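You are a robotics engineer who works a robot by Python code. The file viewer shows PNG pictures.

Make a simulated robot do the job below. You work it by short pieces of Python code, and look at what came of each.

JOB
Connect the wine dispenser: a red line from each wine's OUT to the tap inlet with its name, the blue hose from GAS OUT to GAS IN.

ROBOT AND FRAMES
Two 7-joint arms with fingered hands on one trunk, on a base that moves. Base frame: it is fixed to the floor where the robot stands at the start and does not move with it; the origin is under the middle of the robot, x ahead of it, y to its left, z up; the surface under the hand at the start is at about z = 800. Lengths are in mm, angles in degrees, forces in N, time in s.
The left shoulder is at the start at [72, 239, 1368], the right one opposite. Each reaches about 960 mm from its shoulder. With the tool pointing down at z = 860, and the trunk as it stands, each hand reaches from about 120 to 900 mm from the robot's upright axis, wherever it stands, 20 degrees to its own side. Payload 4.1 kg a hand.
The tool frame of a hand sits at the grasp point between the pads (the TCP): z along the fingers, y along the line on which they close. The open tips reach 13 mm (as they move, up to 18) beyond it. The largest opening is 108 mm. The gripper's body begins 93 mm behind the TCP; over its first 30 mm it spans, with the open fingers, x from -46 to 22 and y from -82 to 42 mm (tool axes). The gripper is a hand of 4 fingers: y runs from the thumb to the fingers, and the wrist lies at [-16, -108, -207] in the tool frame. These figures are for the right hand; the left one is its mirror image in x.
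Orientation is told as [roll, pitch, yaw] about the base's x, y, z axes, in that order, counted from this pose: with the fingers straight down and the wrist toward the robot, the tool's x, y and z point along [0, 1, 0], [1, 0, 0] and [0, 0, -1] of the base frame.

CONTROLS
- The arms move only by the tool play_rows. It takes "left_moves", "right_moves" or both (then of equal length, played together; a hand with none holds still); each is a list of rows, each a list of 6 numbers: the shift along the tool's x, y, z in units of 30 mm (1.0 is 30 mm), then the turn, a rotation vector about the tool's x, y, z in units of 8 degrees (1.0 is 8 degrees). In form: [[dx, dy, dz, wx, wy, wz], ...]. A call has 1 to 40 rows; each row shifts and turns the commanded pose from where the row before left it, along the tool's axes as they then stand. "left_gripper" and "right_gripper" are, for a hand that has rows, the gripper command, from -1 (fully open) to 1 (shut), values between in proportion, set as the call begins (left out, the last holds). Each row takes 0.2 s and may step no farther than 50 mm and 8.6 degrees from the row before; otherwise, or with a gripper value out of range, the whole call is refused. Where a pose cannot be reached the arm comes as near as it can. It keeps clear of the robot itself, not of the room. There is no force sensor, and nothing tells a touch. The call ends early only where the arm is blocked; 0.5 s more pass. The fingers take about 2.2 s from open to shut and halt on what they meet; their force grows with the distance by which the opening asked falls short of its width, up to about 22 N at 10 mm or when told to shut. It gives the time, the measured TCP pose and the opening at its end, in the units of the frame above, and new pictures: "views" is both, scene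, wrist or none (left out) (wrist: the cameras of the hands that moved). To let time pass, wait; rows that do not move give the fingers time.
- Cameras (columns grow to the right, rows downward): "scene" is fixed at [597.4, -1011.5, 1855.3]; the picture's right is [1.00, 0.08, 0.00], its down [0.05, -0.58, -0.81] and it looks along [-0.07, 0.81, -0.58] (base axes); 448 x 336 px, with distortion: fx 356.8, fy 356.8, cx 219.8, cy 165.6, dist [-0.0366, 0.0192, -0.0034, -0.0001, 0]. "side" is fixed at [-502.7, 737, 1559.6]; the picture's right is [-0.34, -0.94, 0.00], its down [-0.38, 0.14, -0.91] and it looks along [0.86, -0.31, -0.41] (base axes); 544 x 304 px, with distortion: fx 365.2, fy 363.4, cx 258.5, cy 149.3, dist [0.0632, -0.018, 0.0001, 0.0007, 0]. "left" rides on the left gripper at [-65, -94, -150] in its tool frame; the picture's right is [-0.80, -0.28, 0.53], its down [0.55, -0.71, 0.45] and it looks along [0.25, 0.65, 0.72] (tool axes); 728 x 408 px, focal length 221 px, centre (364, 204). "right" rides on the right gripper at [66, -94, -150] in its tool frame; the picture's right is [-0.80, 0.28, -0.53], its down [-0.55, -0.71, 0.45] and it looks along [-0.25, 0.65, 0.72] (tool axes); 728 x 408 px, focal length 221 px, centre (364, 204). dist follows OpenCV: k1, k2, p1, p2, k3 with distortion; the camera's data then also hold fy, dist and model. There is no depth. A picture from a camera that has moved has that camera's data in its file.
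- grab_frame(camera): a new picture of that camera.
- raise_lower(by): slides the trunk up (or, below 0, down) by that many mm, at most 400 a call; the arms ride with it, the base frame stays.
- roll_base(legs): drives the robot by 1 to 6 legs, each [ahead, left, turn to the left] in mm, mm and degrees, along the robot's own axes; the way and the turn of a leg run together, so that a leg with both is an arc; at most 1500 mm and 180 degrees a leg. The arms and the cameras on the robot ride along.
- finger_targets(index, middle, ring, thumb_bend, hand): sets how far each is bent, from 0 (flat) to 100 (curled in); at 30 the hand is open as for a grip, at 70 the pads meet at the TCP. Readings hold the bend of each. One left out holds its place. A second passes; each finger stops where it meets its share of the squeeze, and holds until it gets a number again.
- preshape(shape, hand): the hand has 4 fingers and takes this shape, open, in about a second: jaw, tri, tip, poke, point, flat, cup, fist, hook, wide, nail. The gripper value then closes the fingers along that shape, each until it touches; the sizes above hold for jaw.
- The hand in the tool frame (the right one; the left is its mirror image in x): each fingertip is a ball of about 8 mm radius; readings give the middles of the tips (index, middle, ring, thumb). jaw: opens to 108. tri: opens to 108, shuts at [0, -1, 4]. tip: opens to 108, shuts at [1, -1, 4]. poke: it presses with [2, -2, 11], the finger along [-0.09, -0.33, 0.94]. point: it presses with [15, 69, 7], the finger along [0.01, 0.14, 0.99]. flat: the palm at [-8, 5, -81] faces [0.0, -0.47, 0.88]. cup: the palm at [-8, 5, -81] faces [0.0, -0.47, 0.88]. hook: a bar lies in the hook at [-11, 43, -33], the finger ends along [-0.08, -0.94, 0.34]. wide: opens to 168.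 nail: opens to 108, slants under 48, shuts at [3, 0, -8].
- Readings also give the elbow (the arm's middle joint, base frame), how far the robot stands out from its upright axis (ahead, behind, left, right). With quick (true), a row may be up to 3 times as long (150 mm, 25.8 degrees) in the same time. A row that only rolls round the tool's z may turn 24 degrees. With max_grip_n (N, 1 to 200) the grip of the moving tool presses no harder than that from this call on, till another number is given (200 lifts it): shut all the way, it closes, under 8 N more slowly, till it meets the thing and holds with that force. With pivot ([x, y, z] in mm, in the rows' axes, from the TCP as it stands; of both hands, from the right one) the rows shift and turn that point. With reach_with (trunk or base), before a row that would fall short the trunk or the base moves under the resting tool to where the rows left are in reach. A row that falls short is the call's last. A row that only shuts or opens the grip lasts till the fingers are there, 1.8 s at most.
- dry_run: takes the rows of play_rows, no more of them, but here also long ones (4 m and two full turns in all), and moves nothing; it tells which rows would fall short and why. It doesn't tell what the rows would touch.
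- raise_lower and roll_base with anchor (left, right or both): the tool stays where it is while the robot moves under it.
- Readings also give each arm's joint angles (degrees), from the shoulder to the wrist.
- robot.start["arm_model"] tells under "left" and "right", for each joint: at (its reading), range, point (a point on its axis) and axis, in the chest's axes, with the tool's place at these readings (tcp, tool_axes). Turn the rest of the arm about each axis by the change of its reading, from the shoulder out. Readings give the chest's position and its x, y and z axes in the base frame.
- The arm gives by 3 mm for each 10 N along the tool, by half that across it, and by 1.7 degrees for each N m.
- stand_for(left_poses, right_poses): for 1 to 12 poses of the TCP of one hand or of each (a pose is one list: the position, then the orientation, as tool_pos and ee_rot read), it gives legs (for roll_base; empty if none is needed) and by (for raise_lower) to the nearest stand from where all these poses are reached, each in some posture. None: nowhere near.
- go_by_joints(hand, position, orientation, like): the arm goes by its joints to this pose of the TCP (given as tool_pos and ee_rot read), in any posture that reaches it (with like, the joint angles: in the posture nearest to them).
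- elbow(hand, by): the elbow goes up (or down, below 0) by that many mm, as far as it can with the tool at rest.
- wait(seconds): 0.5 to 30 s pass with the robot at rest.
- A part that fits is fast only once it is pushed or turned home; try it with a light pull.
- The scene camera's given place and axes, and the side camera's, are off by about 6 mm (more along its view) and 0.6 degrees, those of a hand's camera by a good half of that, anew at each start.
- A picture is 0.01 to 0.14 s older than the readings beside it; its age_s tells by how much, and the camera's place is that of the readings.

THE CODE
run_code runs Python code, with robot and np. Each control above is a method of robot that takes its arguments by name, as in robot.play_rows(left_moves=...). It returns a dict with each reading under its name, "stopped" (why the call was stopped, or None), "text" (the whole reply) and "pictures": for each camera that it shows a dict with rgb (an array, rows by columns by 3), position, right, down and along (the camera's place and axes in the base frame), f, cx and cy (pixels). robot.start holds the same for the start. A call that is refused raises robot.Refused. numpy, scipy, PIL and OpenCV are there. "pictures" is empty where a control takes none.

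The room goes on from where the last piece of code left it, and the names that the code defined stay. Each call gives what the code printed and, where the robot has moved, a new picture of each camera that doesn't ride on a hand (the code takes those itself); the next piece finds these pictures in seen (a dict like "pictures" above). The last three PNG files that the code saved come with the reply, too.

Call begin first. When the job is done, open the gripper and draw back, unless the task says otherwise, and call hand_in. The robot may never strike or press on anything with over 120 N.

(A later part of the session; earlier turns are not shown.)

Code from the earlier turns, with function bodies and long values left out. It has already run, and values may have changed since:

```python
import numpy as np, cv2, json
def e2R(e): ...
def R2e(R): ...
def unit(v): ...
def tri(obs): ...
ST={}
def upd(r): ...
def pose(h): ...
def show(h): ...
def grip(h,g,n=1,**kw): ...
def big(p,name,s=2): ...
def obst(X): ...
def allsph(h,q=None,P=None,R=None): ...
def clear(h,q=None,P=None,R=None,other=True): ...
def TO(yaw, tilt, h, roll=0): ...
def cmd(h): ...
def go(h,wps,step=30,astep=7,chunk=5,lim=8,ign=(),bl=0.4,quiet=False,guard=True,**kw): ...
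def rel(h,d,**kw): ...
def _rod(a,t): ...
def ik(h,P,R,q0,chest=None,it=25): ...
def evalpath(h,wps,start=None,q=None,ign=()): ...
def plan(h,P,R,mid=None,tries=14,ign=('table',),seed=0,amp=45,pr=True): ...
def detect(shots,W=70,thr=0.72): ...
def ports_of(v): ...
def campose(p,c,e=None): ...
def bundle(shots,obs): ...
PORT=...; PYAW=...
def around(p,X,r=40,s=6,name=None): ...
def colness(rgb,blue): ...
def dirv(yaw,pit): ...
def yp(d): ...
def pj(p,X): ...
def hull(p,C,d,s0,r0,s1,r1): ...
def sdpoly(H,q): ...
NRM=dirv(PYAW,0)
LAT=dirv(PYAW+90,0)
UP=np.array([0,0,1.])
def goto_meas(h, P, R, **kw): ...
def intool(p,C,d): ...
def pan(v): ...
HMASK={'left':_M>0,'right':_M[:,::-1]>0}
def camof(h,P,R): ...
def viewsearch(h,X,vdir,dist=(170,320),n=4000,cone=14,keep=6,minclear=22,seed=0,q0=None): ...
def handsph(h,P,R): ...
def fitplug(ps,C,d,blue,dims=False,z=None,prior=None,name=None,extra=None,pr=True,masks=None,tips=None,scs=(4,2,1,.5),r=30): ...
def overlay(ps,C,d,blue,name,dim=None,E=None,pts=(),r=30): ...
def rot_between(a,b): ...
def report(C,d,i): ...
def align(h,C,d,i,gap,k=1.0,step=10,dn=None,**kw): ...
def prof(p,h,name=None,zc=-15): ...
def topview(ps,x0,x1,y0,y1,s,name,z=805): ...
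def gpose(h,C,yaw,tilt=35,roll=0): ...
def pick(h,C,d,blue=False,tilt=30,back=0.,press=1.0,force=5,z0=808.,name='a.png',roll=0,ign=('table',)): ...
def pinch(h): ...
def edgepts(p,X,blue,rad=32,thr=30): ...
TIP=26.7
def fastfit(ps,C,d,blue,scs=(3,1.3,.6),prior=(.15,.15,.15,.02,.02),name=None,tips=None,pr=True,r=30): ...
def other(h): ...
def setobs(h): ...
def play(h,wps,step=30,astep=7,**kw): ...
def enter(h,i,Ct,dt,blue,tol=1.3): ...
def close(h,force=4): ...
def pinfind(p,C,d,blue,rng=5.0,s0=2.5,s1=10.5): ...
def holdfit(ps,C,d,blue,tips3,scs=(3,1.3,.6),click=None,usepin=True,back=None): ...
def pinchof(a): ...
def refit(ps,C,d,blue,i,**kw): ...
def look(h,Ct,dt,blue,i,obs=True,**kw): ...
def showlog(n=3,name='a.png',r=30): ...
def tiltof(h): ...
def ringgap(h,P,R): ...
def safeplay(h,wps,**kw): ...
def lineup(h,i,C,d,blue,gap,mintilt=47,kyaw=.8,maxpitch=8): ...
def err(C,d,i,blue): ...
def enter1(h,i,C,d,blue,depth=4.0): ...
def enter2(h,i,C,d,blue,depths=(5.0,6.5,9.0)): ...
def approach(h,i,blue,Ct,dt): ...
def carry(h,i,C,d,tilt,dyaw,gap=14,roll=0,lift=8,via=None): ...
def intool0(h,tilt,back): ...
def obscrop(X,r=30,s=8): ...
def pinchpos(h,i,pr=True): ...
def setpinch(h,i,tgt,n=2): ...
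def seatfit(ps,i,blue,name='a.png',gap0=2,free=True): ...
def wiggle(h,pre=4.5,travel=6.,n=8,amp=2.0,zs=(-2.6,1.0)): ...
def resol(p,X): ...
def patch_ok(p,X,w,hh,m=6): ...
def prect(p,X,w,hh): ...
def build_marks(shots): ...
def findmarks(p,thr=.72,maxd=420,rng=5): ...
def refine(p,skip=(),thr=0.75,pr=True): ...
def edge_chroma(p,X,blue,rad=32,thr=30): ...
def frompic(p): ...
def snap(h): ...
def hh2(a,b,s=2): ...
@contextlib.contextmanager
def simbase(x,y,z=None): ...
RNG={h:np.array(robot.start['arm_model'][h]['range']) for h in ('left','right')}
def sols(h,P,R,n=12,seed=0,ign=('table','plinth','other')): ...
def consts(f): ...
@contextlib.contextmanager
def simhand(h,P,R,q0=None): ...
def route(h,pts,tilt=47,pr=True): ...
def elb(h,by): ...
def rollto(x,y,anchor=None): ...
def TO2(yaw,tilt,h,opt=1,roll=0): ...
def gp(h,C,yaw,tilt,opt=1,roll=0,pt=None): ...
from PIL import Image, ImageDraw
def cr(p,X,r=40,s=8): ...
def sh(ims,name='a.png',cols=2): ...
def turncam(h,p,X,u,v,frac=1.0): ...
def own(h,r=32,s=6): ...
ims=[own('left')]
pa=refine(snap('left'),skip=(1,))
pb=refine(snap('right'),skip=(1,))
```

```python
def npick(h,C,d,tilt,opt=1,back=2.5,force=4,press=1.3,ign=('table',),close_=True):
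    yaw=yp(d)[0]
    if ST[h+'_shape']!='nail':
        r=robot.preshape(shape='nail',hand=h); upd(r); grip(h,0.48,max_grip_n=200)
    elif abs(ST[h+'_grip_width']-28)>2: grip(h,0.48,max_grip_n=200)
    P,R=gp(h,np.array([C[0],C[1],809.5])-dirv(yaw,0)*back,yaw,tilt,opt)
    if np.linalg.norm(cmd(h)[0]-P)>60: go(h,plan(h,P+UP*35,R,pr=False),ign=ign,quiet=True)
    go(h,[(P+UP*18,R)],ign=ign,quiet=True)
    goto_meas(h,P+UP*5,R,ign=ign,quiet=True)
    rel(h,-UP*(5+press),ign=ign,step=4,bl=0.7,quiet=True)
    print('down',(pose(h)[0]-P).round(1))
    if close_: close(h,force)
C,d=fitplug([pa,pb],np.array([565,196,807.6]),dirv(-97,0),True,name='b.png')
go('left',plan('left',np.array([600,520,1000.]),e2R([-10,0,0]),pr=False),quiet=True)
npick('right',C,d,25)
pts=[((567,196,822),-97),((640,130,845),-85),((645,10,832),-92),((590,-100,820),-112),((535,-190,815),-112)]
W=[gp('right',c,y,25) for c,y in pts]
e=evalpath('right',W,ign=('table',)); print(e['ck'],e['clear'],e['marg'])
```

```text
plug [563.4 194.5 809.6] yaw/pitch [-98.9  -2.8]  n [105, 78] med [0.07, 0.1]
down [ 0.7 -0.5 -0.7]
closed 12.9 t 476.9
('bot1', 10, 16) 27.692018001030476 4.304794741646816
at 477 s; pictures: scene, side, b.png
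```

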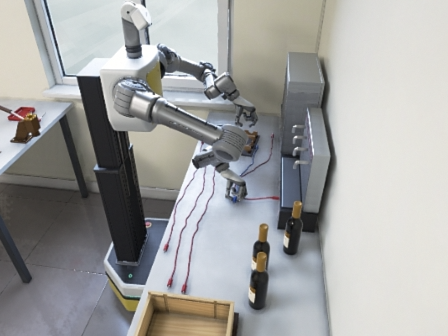

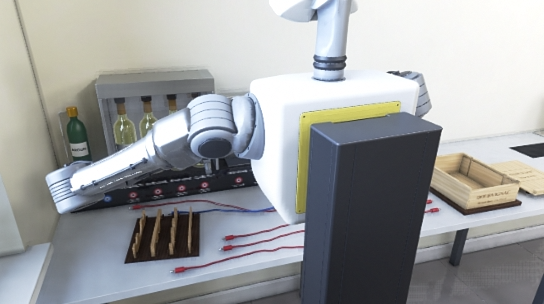

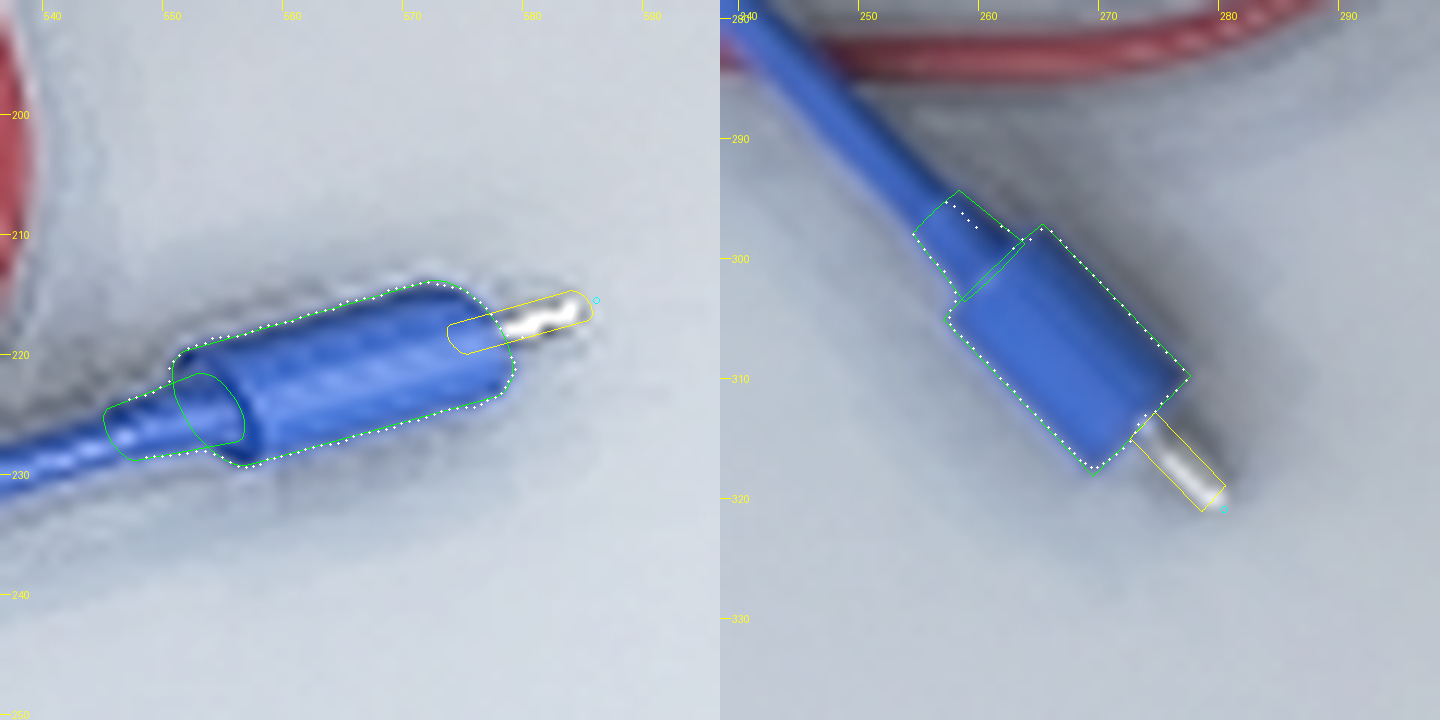

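```python
go('right',W[:3],ign=('table',),chunk=20,step=20,quiet=True); print(ST['right_grip_width'])
go('right',W[3:4],ign=('table',),chunk=20,step=20,quiet=True); print(ST['right_grip_width'])
pa=refine(snap('left'),skip=(1,))
topview([pa],450,800,-150,600,1.5,'c.png',805)
```

```text
12.9
12.9
refine left ports [2, 3, 4] marks 5 e [ 0.3  0.4 -0.2  0.  -0.   0. ] med res 0.03 px
at 483 s; pictures: scene, side, c.png
```

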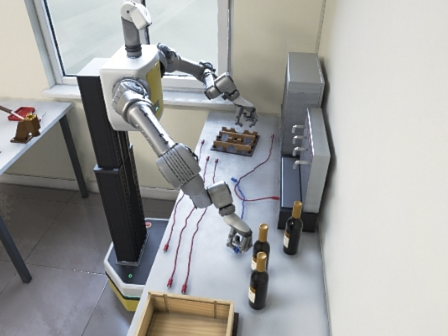

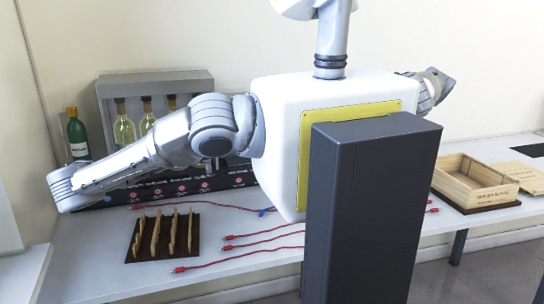

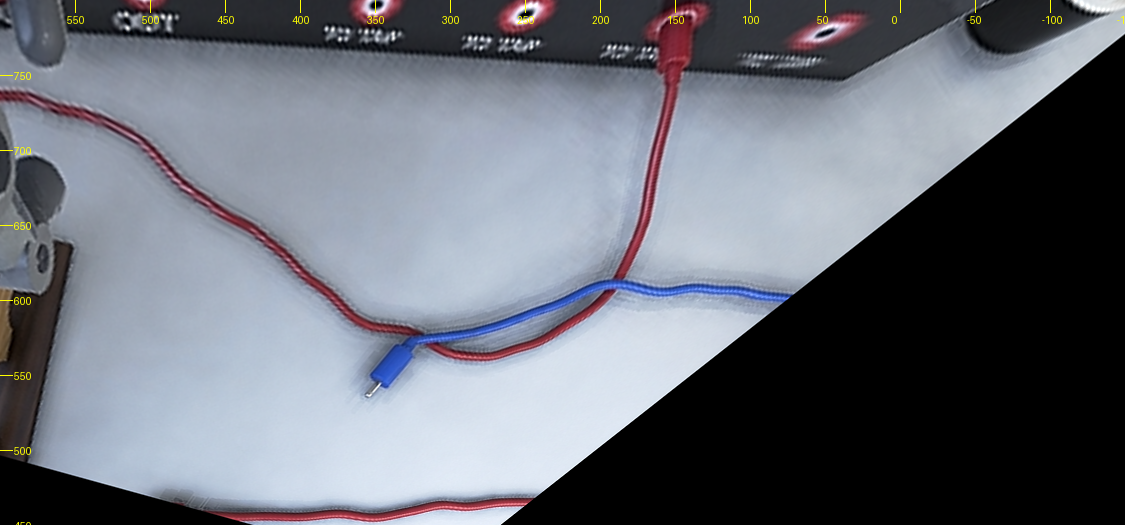

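```python
go('right',[gp('right',(545,-175,818),-112,25),gp('right',(543,-180,810.5),-112,25)],ign=('table',),chunk=20,step=20,quiet=True); print(ST['right_grip_width'])
grip('right',0.48,max_grip_n=200)
rel('right',UP*60,ign=('table',),quiet=True)
go('right',plan('right',np.array([560,20,1000.]),e2R([10,0,10]),pr=False),quiet=True)
pa=refine(snap('left'),skip=(1,)); pb=refine(snap('right'),skip=(1,))
topview([pa],500,780,50,450,2.2,'c.png',805)
```

```text
13.0
refine left ports [2, 3, 4] marks 5 e [ 0.3  0.4 -0.2  0.  -0.   0. ] med res 0.05 px
refine right ports [0, 2] marks 3 e [-0.6  0.1  0.2  0.1  0.   0.1] med res 0.10 px
at 491 s; pictures: scene, side, c.png
```

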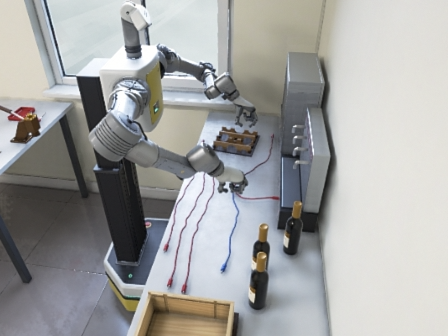

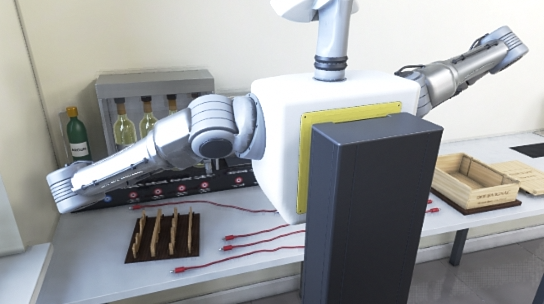

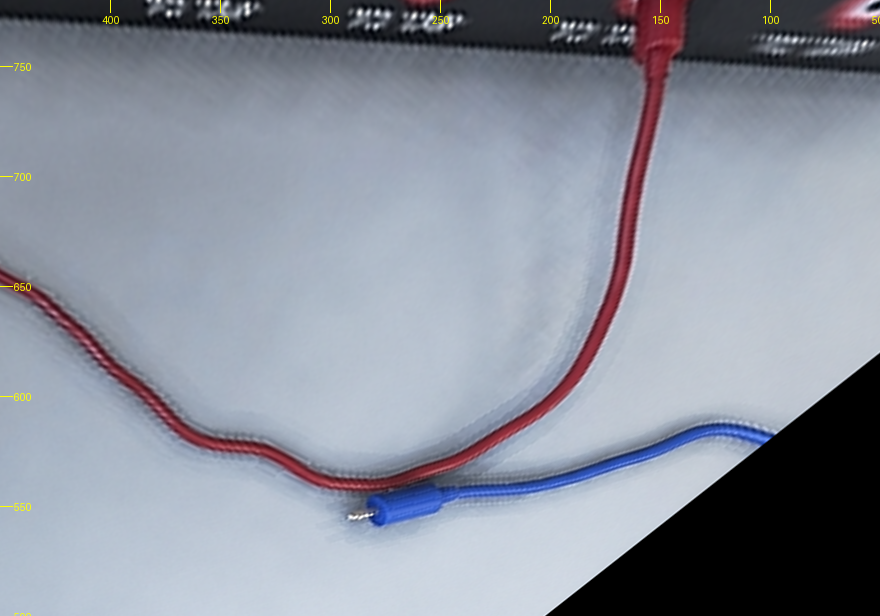

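```python
P,R=gp('left',[552,213,810.5],96,15)
go('left',plan('left',P+UP*30,R,pr=False),ign=('table',),quiet=True)
goto_meas('left',P+UP*5,R,ign=('table',),quiet=True)
rel('left',-UP*5.5,ign=('table',),step=6,quiet=True)
rel('left',np.array([-42,0,0.]),ign=('table',),step=10,quiet=True)
rel('left',np.array([6,0,60.]),ign=('table',),quiet=True)
pa=refine(snap('left'),skip=(1,)); pb=refine(snap('right'),skip=(1,))
topview([pb],480,680,130,380,3,'c.png',807)
```

```text
refine left ports [0, 2] marks 14 e [-2.  -0.8  0.  -0.   0.1 -0. ] med res 0.08 px
refine right ports [0, 2] marks 4 e [-0.4  0.7 -0.1  0.1  0.   0.1] med res 0.06 px
at 499 s; pictures: scene, side, c.png
```

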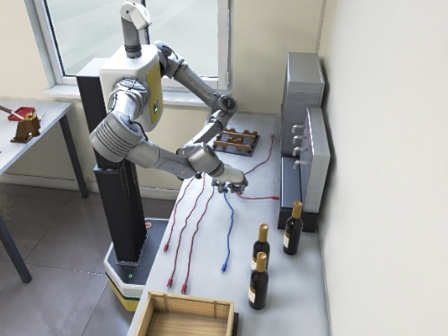

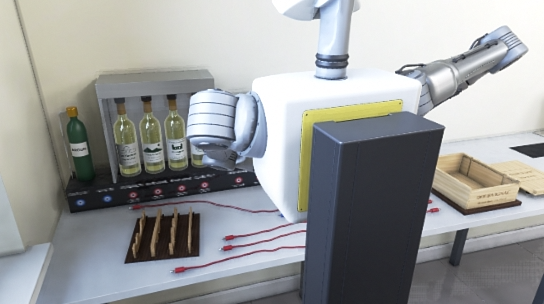

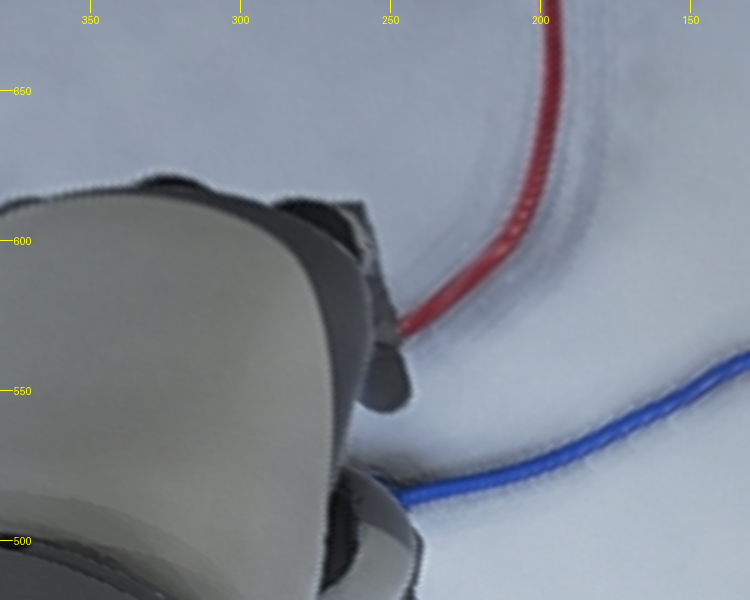

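```python
go('right',plan('right',np.array([520,-130,1120.]),e2R([20,0,0]),pr=False),quiet=True)
go('left',[gp('left',[510,250,870],95,25)],ign=('table',),quiet=True)
pa=refine(snap('left'),skip=(1,))
topview([pa],460,600,190,330,4,'c.png',807.6)
```

```text
refine left ports [2] marks 11 e [-0.9 -0.  -0.2 -0.   0.1  0. ] med res 0.04 px
at 503 s; pictures: scene, side, c.png
```

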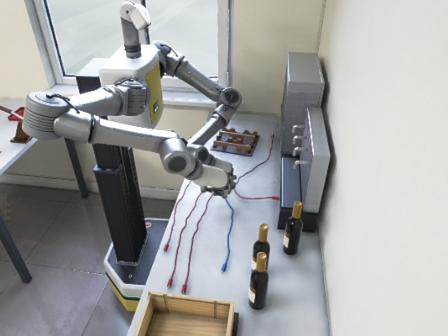

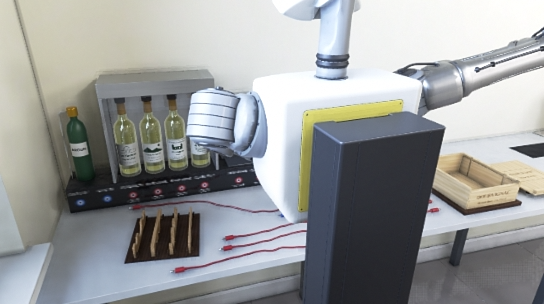

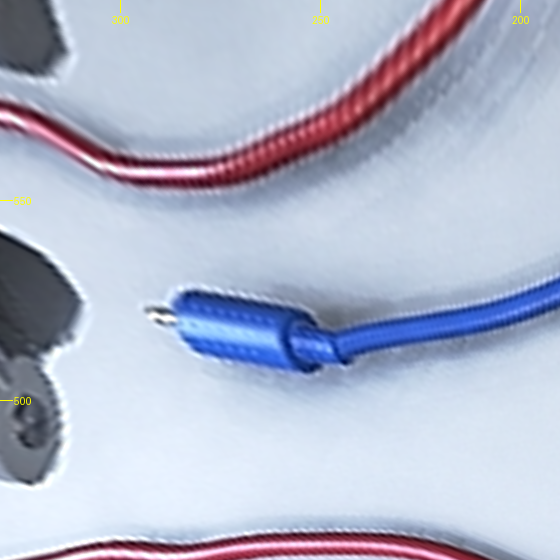

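```python
C,d=fitplug([pa],np.array([517,268,807.6]),dirv(82,0),True,z=807.6)
npick('left',C,d,25,back=1.0)
W=[gp('left',c,y,25) for c,y in [((C[0],C[1],822),yp(d)[0]),((590,236,836),72),((660,224,838),66)]]
go('left',W,ign=('table',),chunk=20,step=20,quiet=True); print(ST['left_grip_width'])
pa=refine(snap('left'),skip=(1,)); pb=refine(snap('right'),skip=(1,))
sh([cr(pa,[660,224,838],70,4),cr(pb,[660,224,838],70,4)])
```

```text
plug [516.7 266.8 807.7] yaw/pitch [79.7  0.1]  n [104] med [0.25]
down [ 1.2  1.4 -0.4]
closed 10.1 t 508.8
9.3
refine left ports [0, 3, 4] marks 12 e [-0.1 -0.3  0.6  0.  -0.1 -0.2] med res 0.09 px
refine: no landmarks
at 512 s; pictures: scene, side, a.png
```

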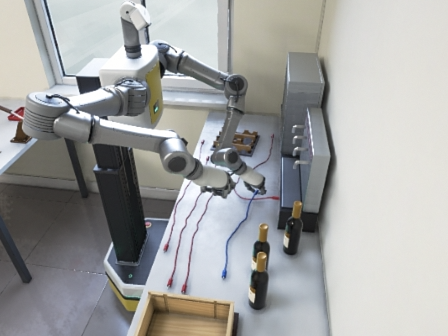

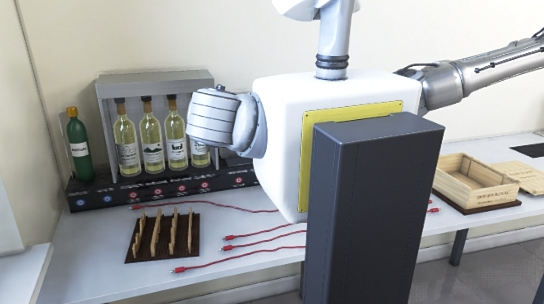

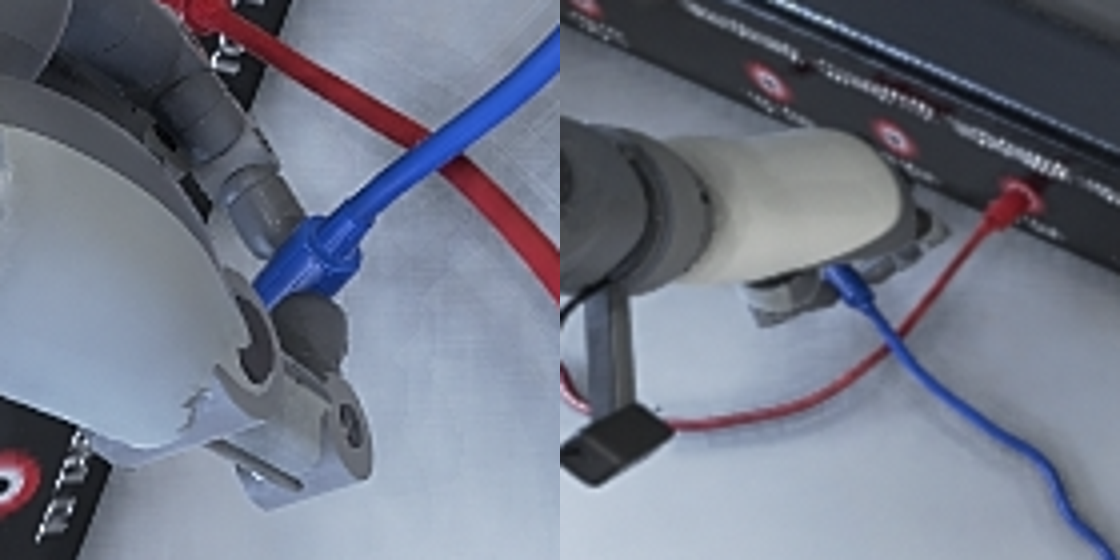

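```python
rel('left',-UP*10,ign=('table',),step=8,quiet=True)
grip('left',0.40,max_grip_n=200)
pa=refine(snap('left'),skip=(1,),pr=False)
rel('left',UP*30,ign=('table',),quiet=True)
pa2=refine(snap('left'),skip=(1,),pr=False); pb=snap('right')
sh([cr(pa,[660,224,828],70,3),cr(pa2,[660,224,828],70,3),cr(pb,[660,224,828],70,3)],cols=3)
```

```text
at 516 s; pictures: scene, side, a.png
```

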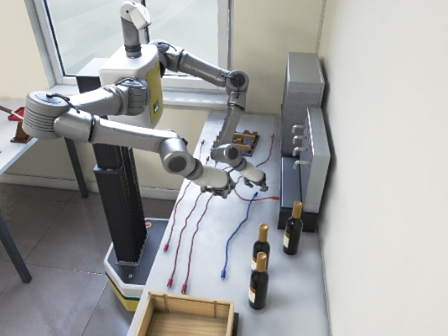

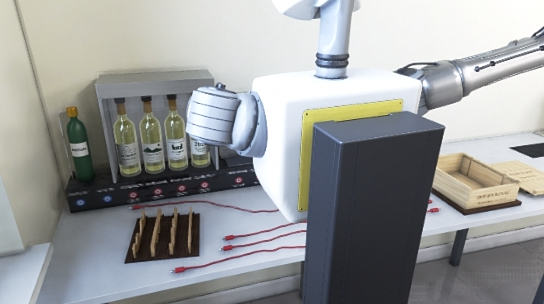

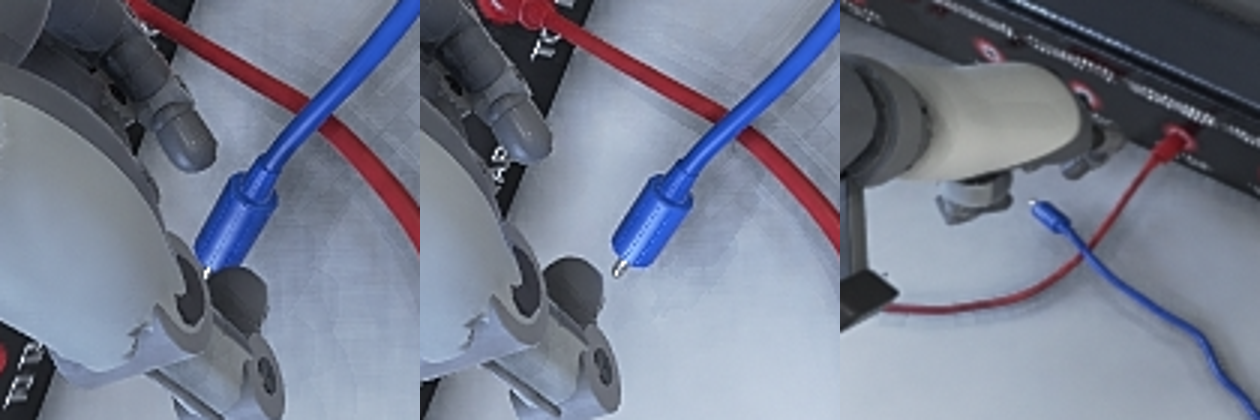

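```python
go('left',[gp('left',[650,260,880],66,-5)],ign=('table',),quiet=True)
pa3=refine(snap('left'),skip=(1,))
r=robot.preshape(shape='tip',hand='left'); upd(r); grip('left',0.45,max_grip_n=200)
go('left',[gp('left',[660,228,868],66,50)],ign=('table',),quiet=True)
pa4=refine(snap('left'),skip=(1,))
print(ST['left_grip_width'],ST['left_fingertips'])
C,d=fitplug([pa2,pa3,pa4],np.array([658,225,823.]),dirv(66,0),True,name='a.png',r=22)
```

```text
refine left ports [0, 4] marks 13 e [ 0.3 -0.1 -0.5  0.   0.   0. ] med res 0.07 px
refine left ports [0, 4] marks 9 e [-0.5 -0.1 -0.4  0.   0.  -0.2] med res 0.07 px
31.5 [[-0.2, 21.9, 4.3], [9.1, -3.5, -50.4], [27.0, -6.8, -60.4], [1.1, -22.2, 2.5]]
plug [658.3 225.6 820.4] yaw/pitch [72.5 -4.1]  n [120, 112, 116] med [0.26, 0.17, 0.2]
at 523 s; pictures: scene, side, a.png
```

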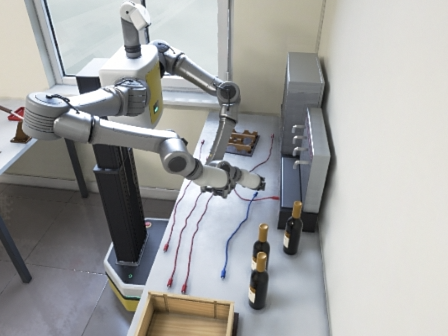

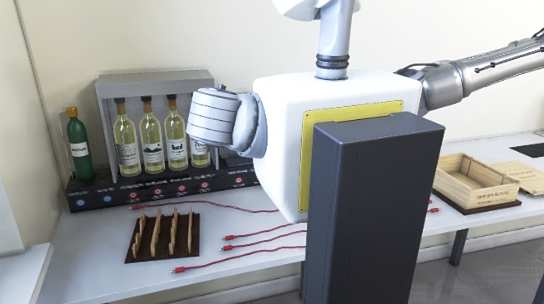

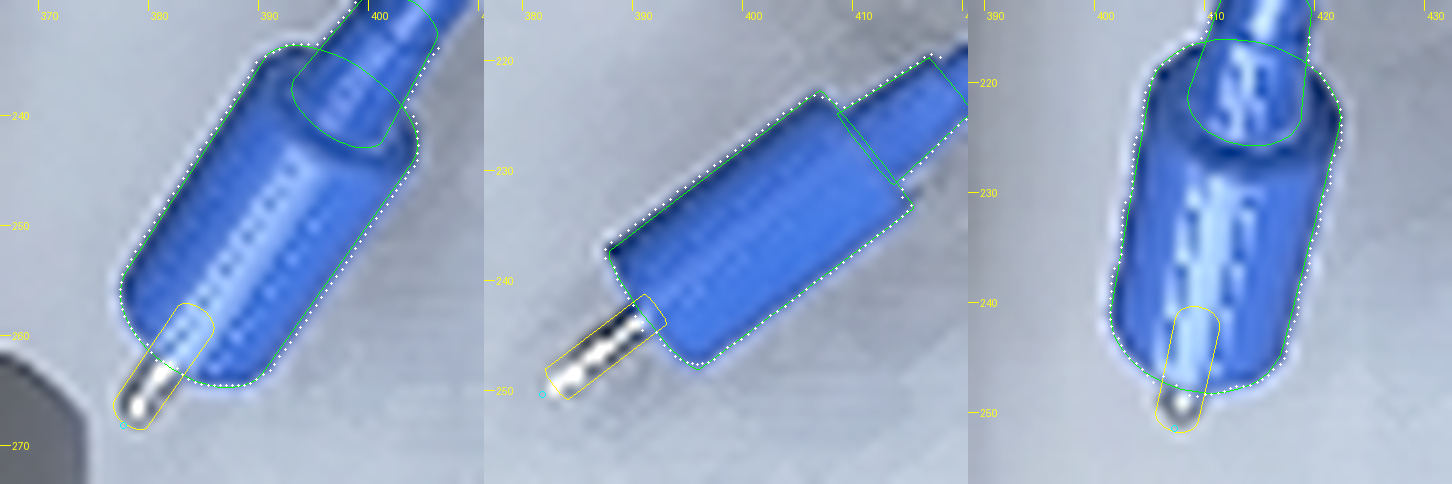

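```python
def deep(h,C,d,reltilt=54,back=4,depth=6,roll=0,ign=('table',),force=200,pre=16):
    yaw,pit=yp(d); tilt=reltilt+pit
    R=TO(yaw,tilt,h,roll)
    pt=np.array([-0.4 if h=='right' else 0.4,0,3.6-depth])
    P=C-d*back-R@pt
    n=unit(UP-d*(UP@d))
    go(h,[(P+n*pre,R)],ign=ign,quiet=True)
    go(h,[(P+n*2,R)],ign=ign,step=8,quiet=True)
    goto_meas(h,P,R,ign=ign,quiet=True)
    print('at',(pose(h)[0]-P).round(1))
    if force:
        grip(h,1,n=2,max_grip_n=force); print('w',ST[h+'_grip_width'],ST[h+'_fingertips'][0],ST[h+'_fingertips'][3])
    return P,R
P,R=deep('left',C,d,force=0)
ims=[own('left')]
grip('left',1,n=2,max_grip_n=200); print('w',ST['left_grip_width'],ST['left_fingertips'])
ims.append(own('left'))
rel('left',UP*15,ign=('table',),quiet=True); ims.append(own('left'))
r=robot.wait(seconds=3); upd(r); ims.append(own('left')); sh(ims,cols=4); print(ST['left_fingertips'])
```

```text
at [-1.6  1.4  0.6]
w 8.8 [[-2.3, 10.1, 4.2], [9.5, -4.3, -58.8], [26.8, -6.1, -67.8], [0.2, -13.7, 2.5]]
[[-2.3, 10.1, 4.2], [9.5, -3.6, -62.9], [27.3, -6.4, -71.3], [0.2, -13.7, 2.5]]
at 532 s; pictures: scene, side, a.png
```

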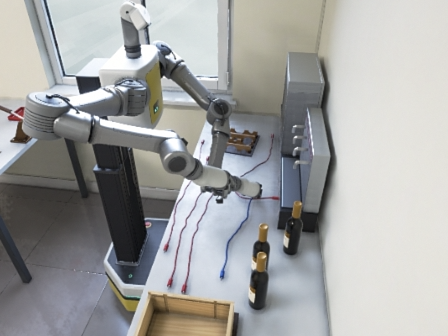

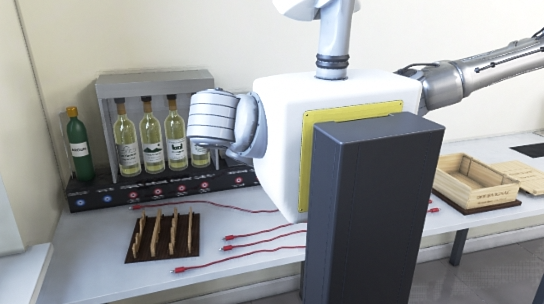

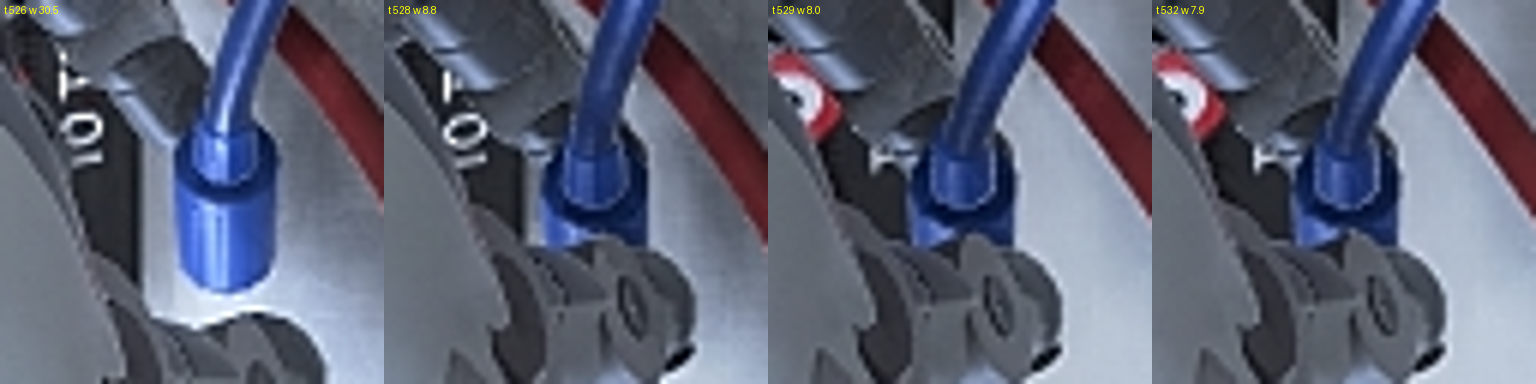

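```python
PT=np.array([0.0,-1.5,-2.5])
def gd(h,C,yaw,tilt=52,roll=0): return gp(h,C,yaw,tilt,1,roll,pt=PT)
W=[gd('left',(655,300,880),65),gd('left',(670,480,900),25,roll=5)]
go('left',W,ign=('table',),chunk=20,quiet=True); print(ST['left_grip_width'])
X=np.array([670,480,900.])
res=viewsearch('right',X,unit(dirv(25-85,0)*0.75+UP*0.62),dist=(150,300),n=6000,cone=18,keep=3)
```

```text
7.9
-28 [593. 316. 914.] [-31.  38. -88.] px [ 53. 348.] v [ 26. -68.  69.] D 215 cl 46 m 34
-31 [628. 317. 893.] [-19.  40. -47.] px [ 54. 221.] v [ 24. -51.  82.] D 177 cl 53 m 43
-34 [597. 320. 897.] [-38.  45. -95.] px [ 71. 361.] v [ 33. -76.  56.] D 213 cl 33 m 39
at 535 s; pictures: scene, side
```

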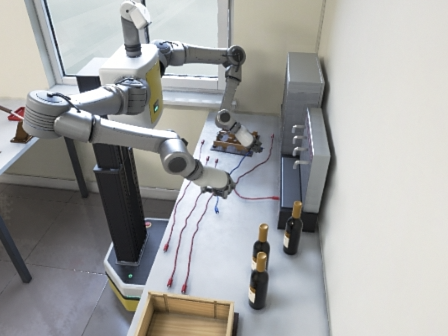

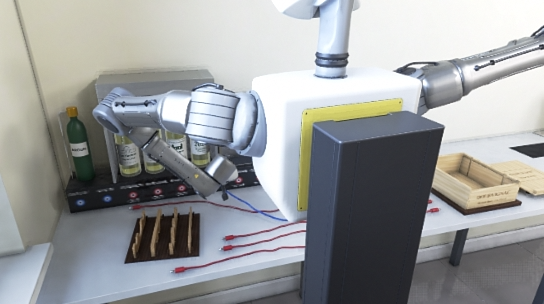

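```python
Cp=PORT[9]-NRM*(TIP+4+16)+UP*3
pts=[((630,560,920),45,5),((615,720,925),40,18),((640,860,915),20,42),((700,935,880),3,56),(Cp,PYAW,56)]
for k in range(1,6):
    W=[gd('left',c,y,52,ro) for c,y,ro in pts[:k]]
    e=evalpath('left',W,ign=('table',)); print(k,e['ck'],round(e['clear']),round(e['marg']),e['q'].round(),e['elb'].round(),round(e['err'],1))
with simhand('left',*W[-1],e['q']) as (q,e_):
    print({k:(round(v[0]),v[1]) for k,v in clear('left').items() if v[0]<70})
    X=PORT[9]-NRM*10
    for el in (10,25,45):
        print('el',el); res=viewsearch('right',X,unit(-LAT*np.cos(np.radians(el))+UP*np.sin(np.radians(el))-NRM*0.3),dist=(150,340),n=6000,keep=3)
```

```text
1 ('rack', 15, 2) 40 18 [  69.   50. -123.  126.  -10.  -86.   64.] [ 491.  800. 1251.] 0.0
2 ('rack', 15, 2) 40 13 [  75.   72. -134.  126.  -16.  -62.   55.] [ 408.  893. 1334.] 0.0
3 ('rack', 10, 13) 34 1 [  83.   79. -146.  109.  -20.  -34.   33.] [ 375.  909. 1379.] 0.0
4 ('rack', 10, 13) 34 1 [  73.   75. -137.   85.  -38.  -17.   31.] [ 388.  906. 1335.] 0.1
5 ('wall', 0, 21) 16 1 [ 43.  71. -87.  62. -59.   6.  25.] [ 350.  915. 1224.] 0.3
{'plinth': (35, 15), 'wall': (16, 0), 'sill': (65, 0), 'table': (11, 10)}
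el 10
el 25
el 45
at 535 s; pictures: none, as the robot has not moved
```

```python
def camp(h,P,R):
    s=1 if h=='right' else -1
    c=P+R@np.array([66*s if s>0 else -65,-94,-150.])
    return c,R@np.array([-0.80,0.28*s,-0.53*s]),R@np.array([-0.55*s,-0.71,0.45]),R@np.array([-0.25*s,0.65,0.72])
def obsearch(h,Xs,vdir,cone=25,dist=(150,420),n=20000,keep=4,minclear=20,seed=0,los=3,skipsph=()):
    o='left' if h=='right' else 'right'; rng=np.random.default_rng(seed)
    X2,r2=allsph(o); X=np.mean(Xs,0); cand=[]; s=1 if h=='right' else -1
    P0,R0_=cmd(h)
    for k in range(n):
        v=unit(vdir+rng.normal(size=3)*np.radians(cone)/1.5); D=rng.uniform(*dist); c=X+v*D
        if (c-PORT[0])@NRM>-35 or c[2]<840: continue
        R=e2R([rng.uniform(-60,75),rng.uniform(-60,60),rng.uniform(-100,100)])
        P=c-R@np.array([66*s,-94,-150.]); _,ri,dn,al=camp(h,P,R)
        t=X-c; z=t@al
        if z<40: continue
        u,w=364+221*(t@ri)/z,204+221*(t@dn)/z
        if not(60<u<668 and 45<w<363): continue
        M=HMASK[h] if isinstance(HMASK,dict) else (HMASK if h=='right' else HMASK[:,::-1])
        if M[max(0,int(w)-25):int(w)+25,max(0,int(u)-30):int(u)+30].any(): continue
        ok=True
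        for Xi in Xs:
            a=unit(c-Xi); tt=np.clip((X2-Xi)@a,0,D); dd=np.linalg.norm(X2-Xi-tt[:,None]*a,axis=1)-r2
            dd[list(skipsph)]=99
            if dd.min()<los: ok=False
        if not ok: continue
        S,rr=handsph(h,P,R); cl=min((vv-rr).min() for vv in obst(S).values())
        cl=min(cl,(np.linalg.norm(S[:,None]-X2[None],axis=2)-rr[:,None]-r2[None]).min())
        if cl<minclear: continue
        res_=221/z*np.sqrt(D/z)
        cand.append((res_-0.004*np.degrees(np.arccos(v@vdir)),P,R,u,w,v,D,cl,res_))
    cand.sort(key=lambda a:-a[0]); out=[]
    for sc,P,R,u,w,v,D,cl,res_ in cand[:150]:
        q,e=ik(h,P,R,np.array(ST[h+'_joint angles']),it=50)
        if e>0.5: continue
        m=np.minimum(q-RNG[h][:,0],RNG[h][:,1]-q).min(); c_=clear(h,q=q,P=P,R=R); kk=min(c_,key=lambda a:c_[a][0])
        if m<8 or c_[kk][0]<minclear: continue
        print(P.round(),np.round(R2e(R)),'px',round(u),round(w),'v',(pan(v)*100).round(),'D',round(D),'res %.2f'%res_,kk,round(c_[kk][0]),'m',round(m)); out.append((P,R))
        if len(out)>=keep: break
    print(len(cand),'cands'); return out
print(type(HMASK), getattr(HMASK,'shape',None))
with simhand('left',*W[-1],e['q']) as (q,e_):
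    Xs=[PORT[9]-NRM*3,PORT[9]-NRM*20]
    res=obsearch('right',Xs,unit(-LAT*0.8+UP*0.5-NRM*0.3))
```

```text
<class 'dict'> None
[645. 633. 913.] [  9.  24. -17.] px 62 48 v [-34. -69.  63.] D 404 res 1.35 rack 43 m 14
[623. 649. 926.] [ 13.  36. -19.] px 106 60 v [-30. -70.  65.] D 416 res 1.14 rack 47 m 16
[743. 672. 945.] [ 29. -32.  -7.] px 121 252 v [-50. -72.  48.] D 399 res 1.02 cab 24 m 12
[623. 718. 906.] [36. 40. -6.] px 223 99 v [-32. -71.  63.] D 395 res 0.81 rack 23 m 13
159 cands
at 535 s; pictures: none, as the robot has not moved
```

```python
OBSP=res[0]
W=[gd('left',c,y,52,ro) for c,y,ro in pts[:3]]
go('left',W,ign=('table',),chunk=6,step=25)
go('right',plan('right',np.array([600,380,1000.]),e2R([10,15,0]),pr=False),quiet=True)
pb=refine(snap('right'),skip=(1,)); big(pb,'a.png',1)
```

```text
left [642.9 860.5 912.5] [ 52.1  41.8 -70. ] w 6.4 elb [ 332.6  934.8 1344.5] q [  67.7   85.5 -124.2  113.   -10.3  -35.2   14.1] t 541.9
   err [ 1.  -0.1 -0.4] [-0.2 -0.1 -0.1] {'rack': (36, 10)}
refine right ports [3, 4, 5, 6] marks 1 e [ 0.1  0.3  0.4  0.  -0.   0.1] med res 0.03 px
at 550 s; pictures: scene, side, a.png
```

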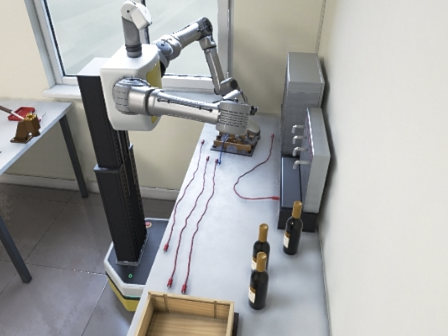

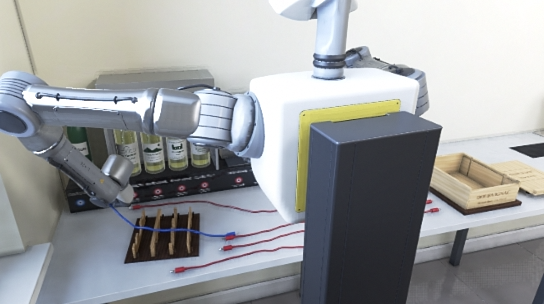

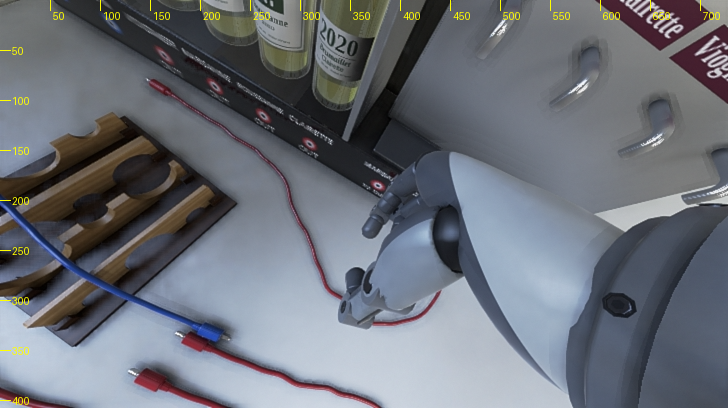

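```python
print(ST['left_grip_width'],ST['left_fingertips'])
sh([ims[-1],own('left',32,6),own('left',80,3)],cols=3)
```

```text
0.0 [[-1.6, 4.3, 3.7], [8.6, -2.7, -62.8], [27.4, -3.8, -71.1], [-0.9, -6.8, 4.4]]
at 550 s; pictures: a.png
```

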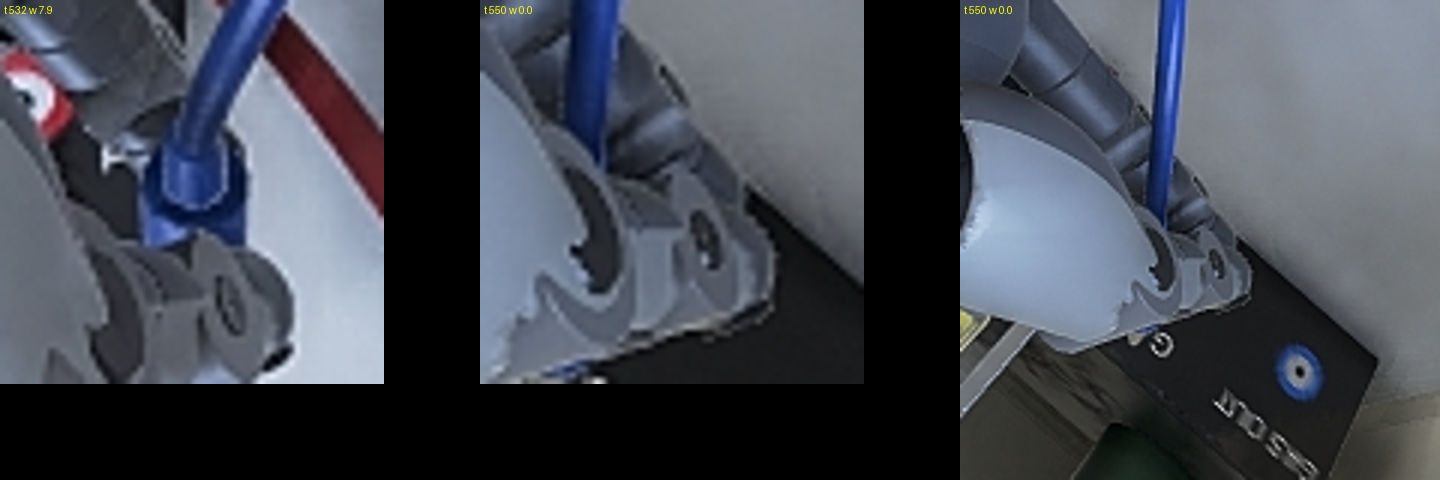

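```python
W=[gd('left',(660,870,880),25,45,20),gd('left',(700,885,826),25,40,0)]
e=evalpath('left',W,ign=('table',)); print(e['ck'],round(e['clear']),round(e['marg']))
go('right',plan('right',np.array([620,600,960.]),e2R([15,24,-17]),pr=False),quiet=True)
pb=refine(snap('right'),skip=(1,)); big(pb,'a.png',1); sh([cr(pb,[660,870,900],50,7)],'b.png')
```

```text
('wall', 30, 4) 19 41
refine right ports [5, 6, 7, 8, 9] marks 2 e [ 0.2 -0.2  1.2 -0.1 -0.1 -0. ] med res 0.04 px
at 554 s; pictures: scene, side, a.png, b.png
```

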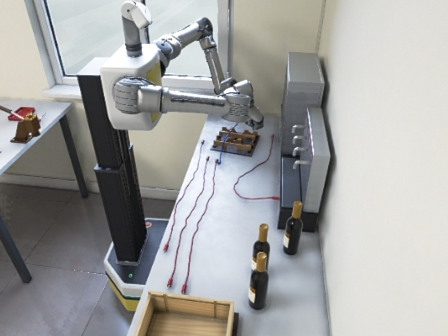

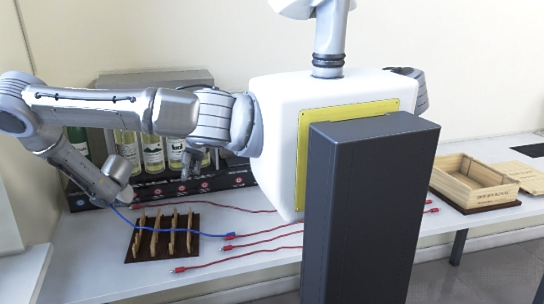

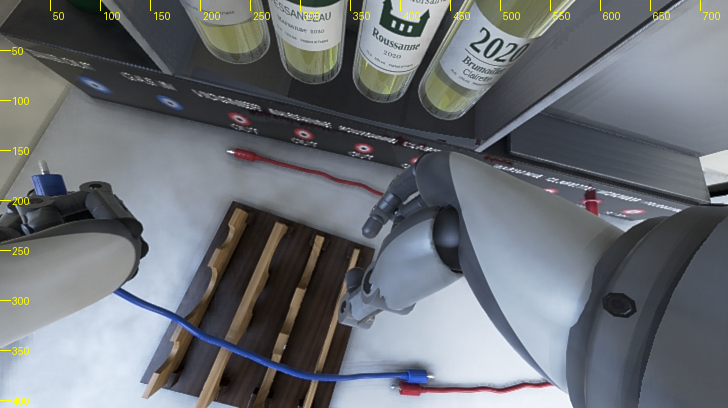

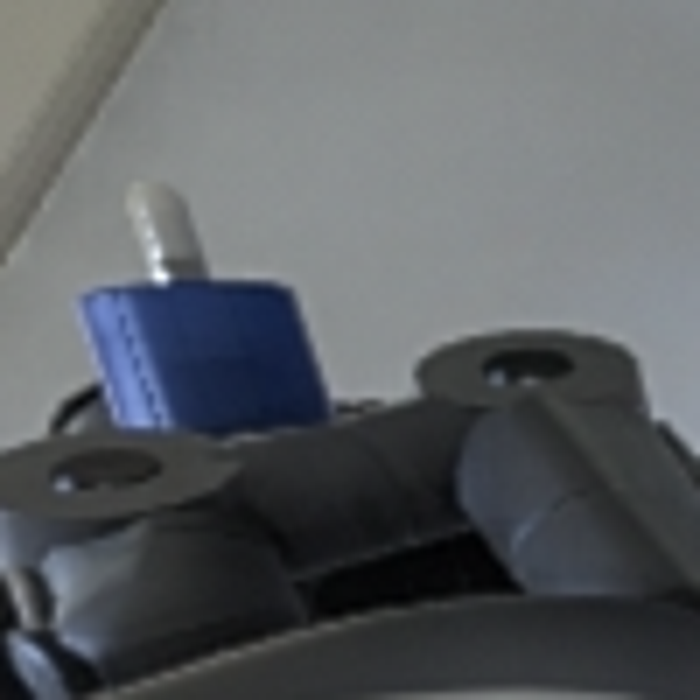

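```python
print(pb['position'].round(), ST['left_grip_width'])
X=np.array([660,866,915.])
res=obsearch('right',[X+NRM*12,X+NRM*22],unit(-LAT*0.95+UP*0.2+NRM*0.2),cone=15,dist=(150,380),skipsph=range(9,18))
```

```text
[ 616.  628. 1142.] 0.0
[684. 613. 859.] [ 35.  46. -16.] px 64 285 v [ 20. -90.  38.] D 325 res 1.54 rack 23 m 26
[635. 599. 922.] [ 17.  35. -11.] px 62 132 v [ -2. -79.  61.] D 318 res 1.57 rack 46 m 28
[675. 605. 885.] [ 28.  50. -33.] px 93 330 v [ 19. -88.  43.] D 342 res 1.41 cab 31 m 29
[656. 584. 922.] [22. 37. -5.] px 73 144 v [  7. -82.  57.] D 339 res 1.41 cab 40 m 31
40 cands
at 554 s; pictures: none, as the robot has not moved
```

```python
go('right',plan('right',*res[0],pr=False),quiet=True)
pb2=refine(snap('right'),skip=(1,))
print(pj(pb,X),pj(pb2,X))
sh([cr(pb,X,50,6),cr(pb2,X,50,6)],'b.png'); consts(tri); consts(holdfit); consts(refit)
```

```text
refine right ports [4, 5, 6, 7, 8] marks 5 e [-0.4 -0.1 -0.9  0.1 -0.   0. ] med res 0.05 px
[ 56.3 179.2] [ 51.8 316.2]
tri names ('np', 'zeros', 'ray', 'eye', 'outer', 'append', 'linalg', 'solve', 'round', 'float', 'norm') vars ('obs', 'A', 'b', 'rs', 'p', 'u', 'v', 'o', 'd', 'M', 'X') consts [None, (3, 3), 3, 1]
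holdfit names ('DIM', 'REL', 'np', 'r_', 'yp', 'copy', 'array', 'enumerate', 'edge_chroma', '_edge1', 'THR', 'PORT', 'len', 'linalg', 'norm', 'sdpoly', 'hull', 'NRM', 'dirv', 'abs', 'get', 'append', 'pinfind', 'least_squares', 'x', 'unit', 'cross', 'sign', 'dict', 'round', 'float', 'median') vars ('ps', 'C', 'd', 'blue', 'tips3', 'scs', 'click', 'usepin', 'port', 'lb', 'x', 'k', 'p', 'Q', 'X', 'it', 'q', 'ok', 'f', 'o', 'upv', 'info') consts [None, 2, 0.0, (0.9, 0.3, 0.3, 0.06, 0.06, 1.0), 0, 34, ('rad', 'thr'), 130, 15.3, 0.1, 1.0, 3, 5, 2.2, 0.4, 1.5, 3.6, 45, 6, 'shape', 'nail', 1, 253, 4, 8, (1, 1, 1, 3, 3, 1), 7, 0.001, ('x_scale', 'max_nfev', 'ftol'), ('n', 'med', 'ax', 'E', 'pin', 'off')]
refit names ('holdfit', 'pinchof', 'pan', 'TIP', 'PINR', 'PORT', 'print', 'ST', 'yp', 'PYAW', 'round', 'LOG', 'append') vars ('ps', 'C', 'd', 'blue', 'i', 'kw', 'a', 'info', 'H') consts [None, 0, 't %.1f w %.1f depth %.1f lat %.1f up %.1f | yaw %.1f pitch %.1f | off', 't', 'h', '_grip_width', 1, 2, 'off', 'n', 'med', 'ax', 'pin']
at 556 s; pictures: scene, side, b.png
```

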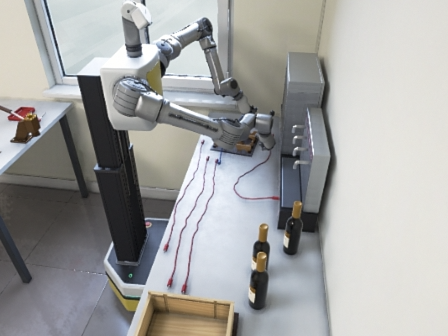

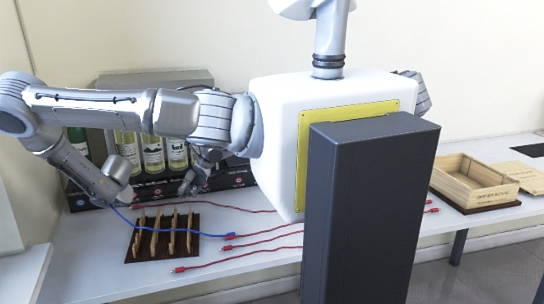

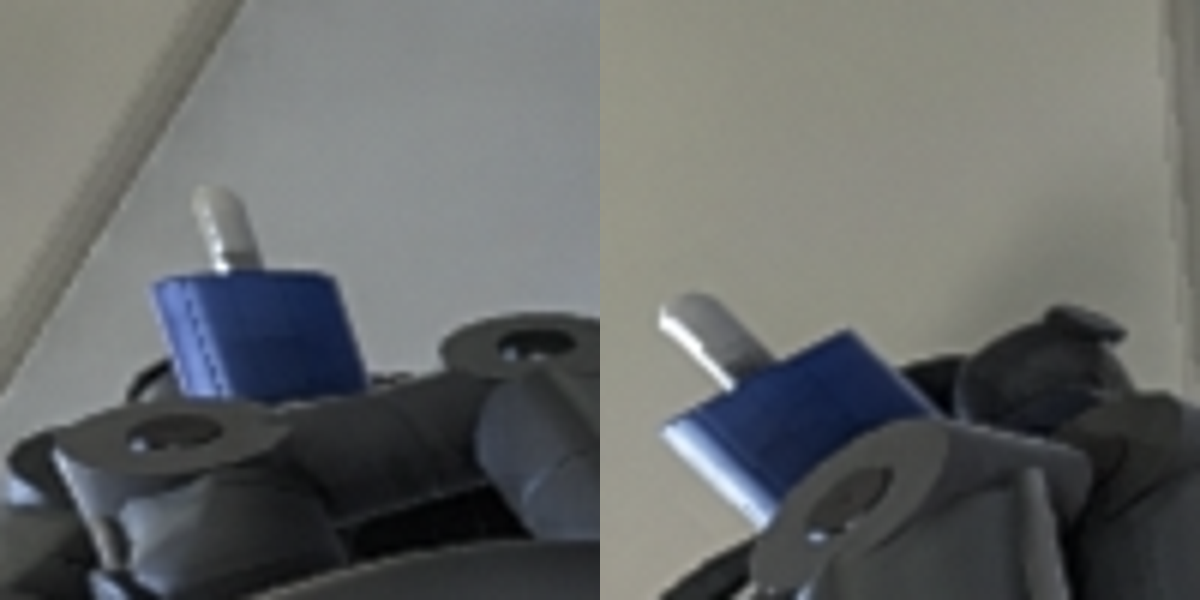

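```python
T1=tri([(pb,41.3,159.7),(pb2,14.5,315.2)]); T2=tri([(pb,45.8,173.8),(pb2,27.3,328.5)])
print(T1,T2)
T1=T1[0]; T2=T2[0]; d=unit(T1-T2); print(yp(d),np.linalg.norm(T1-T2))
C,d=fitplug([pb,pb2],T2-d*12.8,d,True,name='a.png',r=36)
P,R=pose('left'); print(R.T@(C-P),R.T@d)
```

```text
(array([670.7, 862.4, 933.2]), [0.2, 0.2]) (array([659.7, 857.1, 930.8]), [0.7, 0.7])
[25.7 10.9] 12.498762447993633
plug [647.9 856.4 924.6] yaw/pitch [19.1 13.9]  n [39, 30] med [0.17, 0.17]
[13.8 -3.4 -5.8] [ 0.7 -0.1  0.6]
at 556 s; pictures: a.png
```

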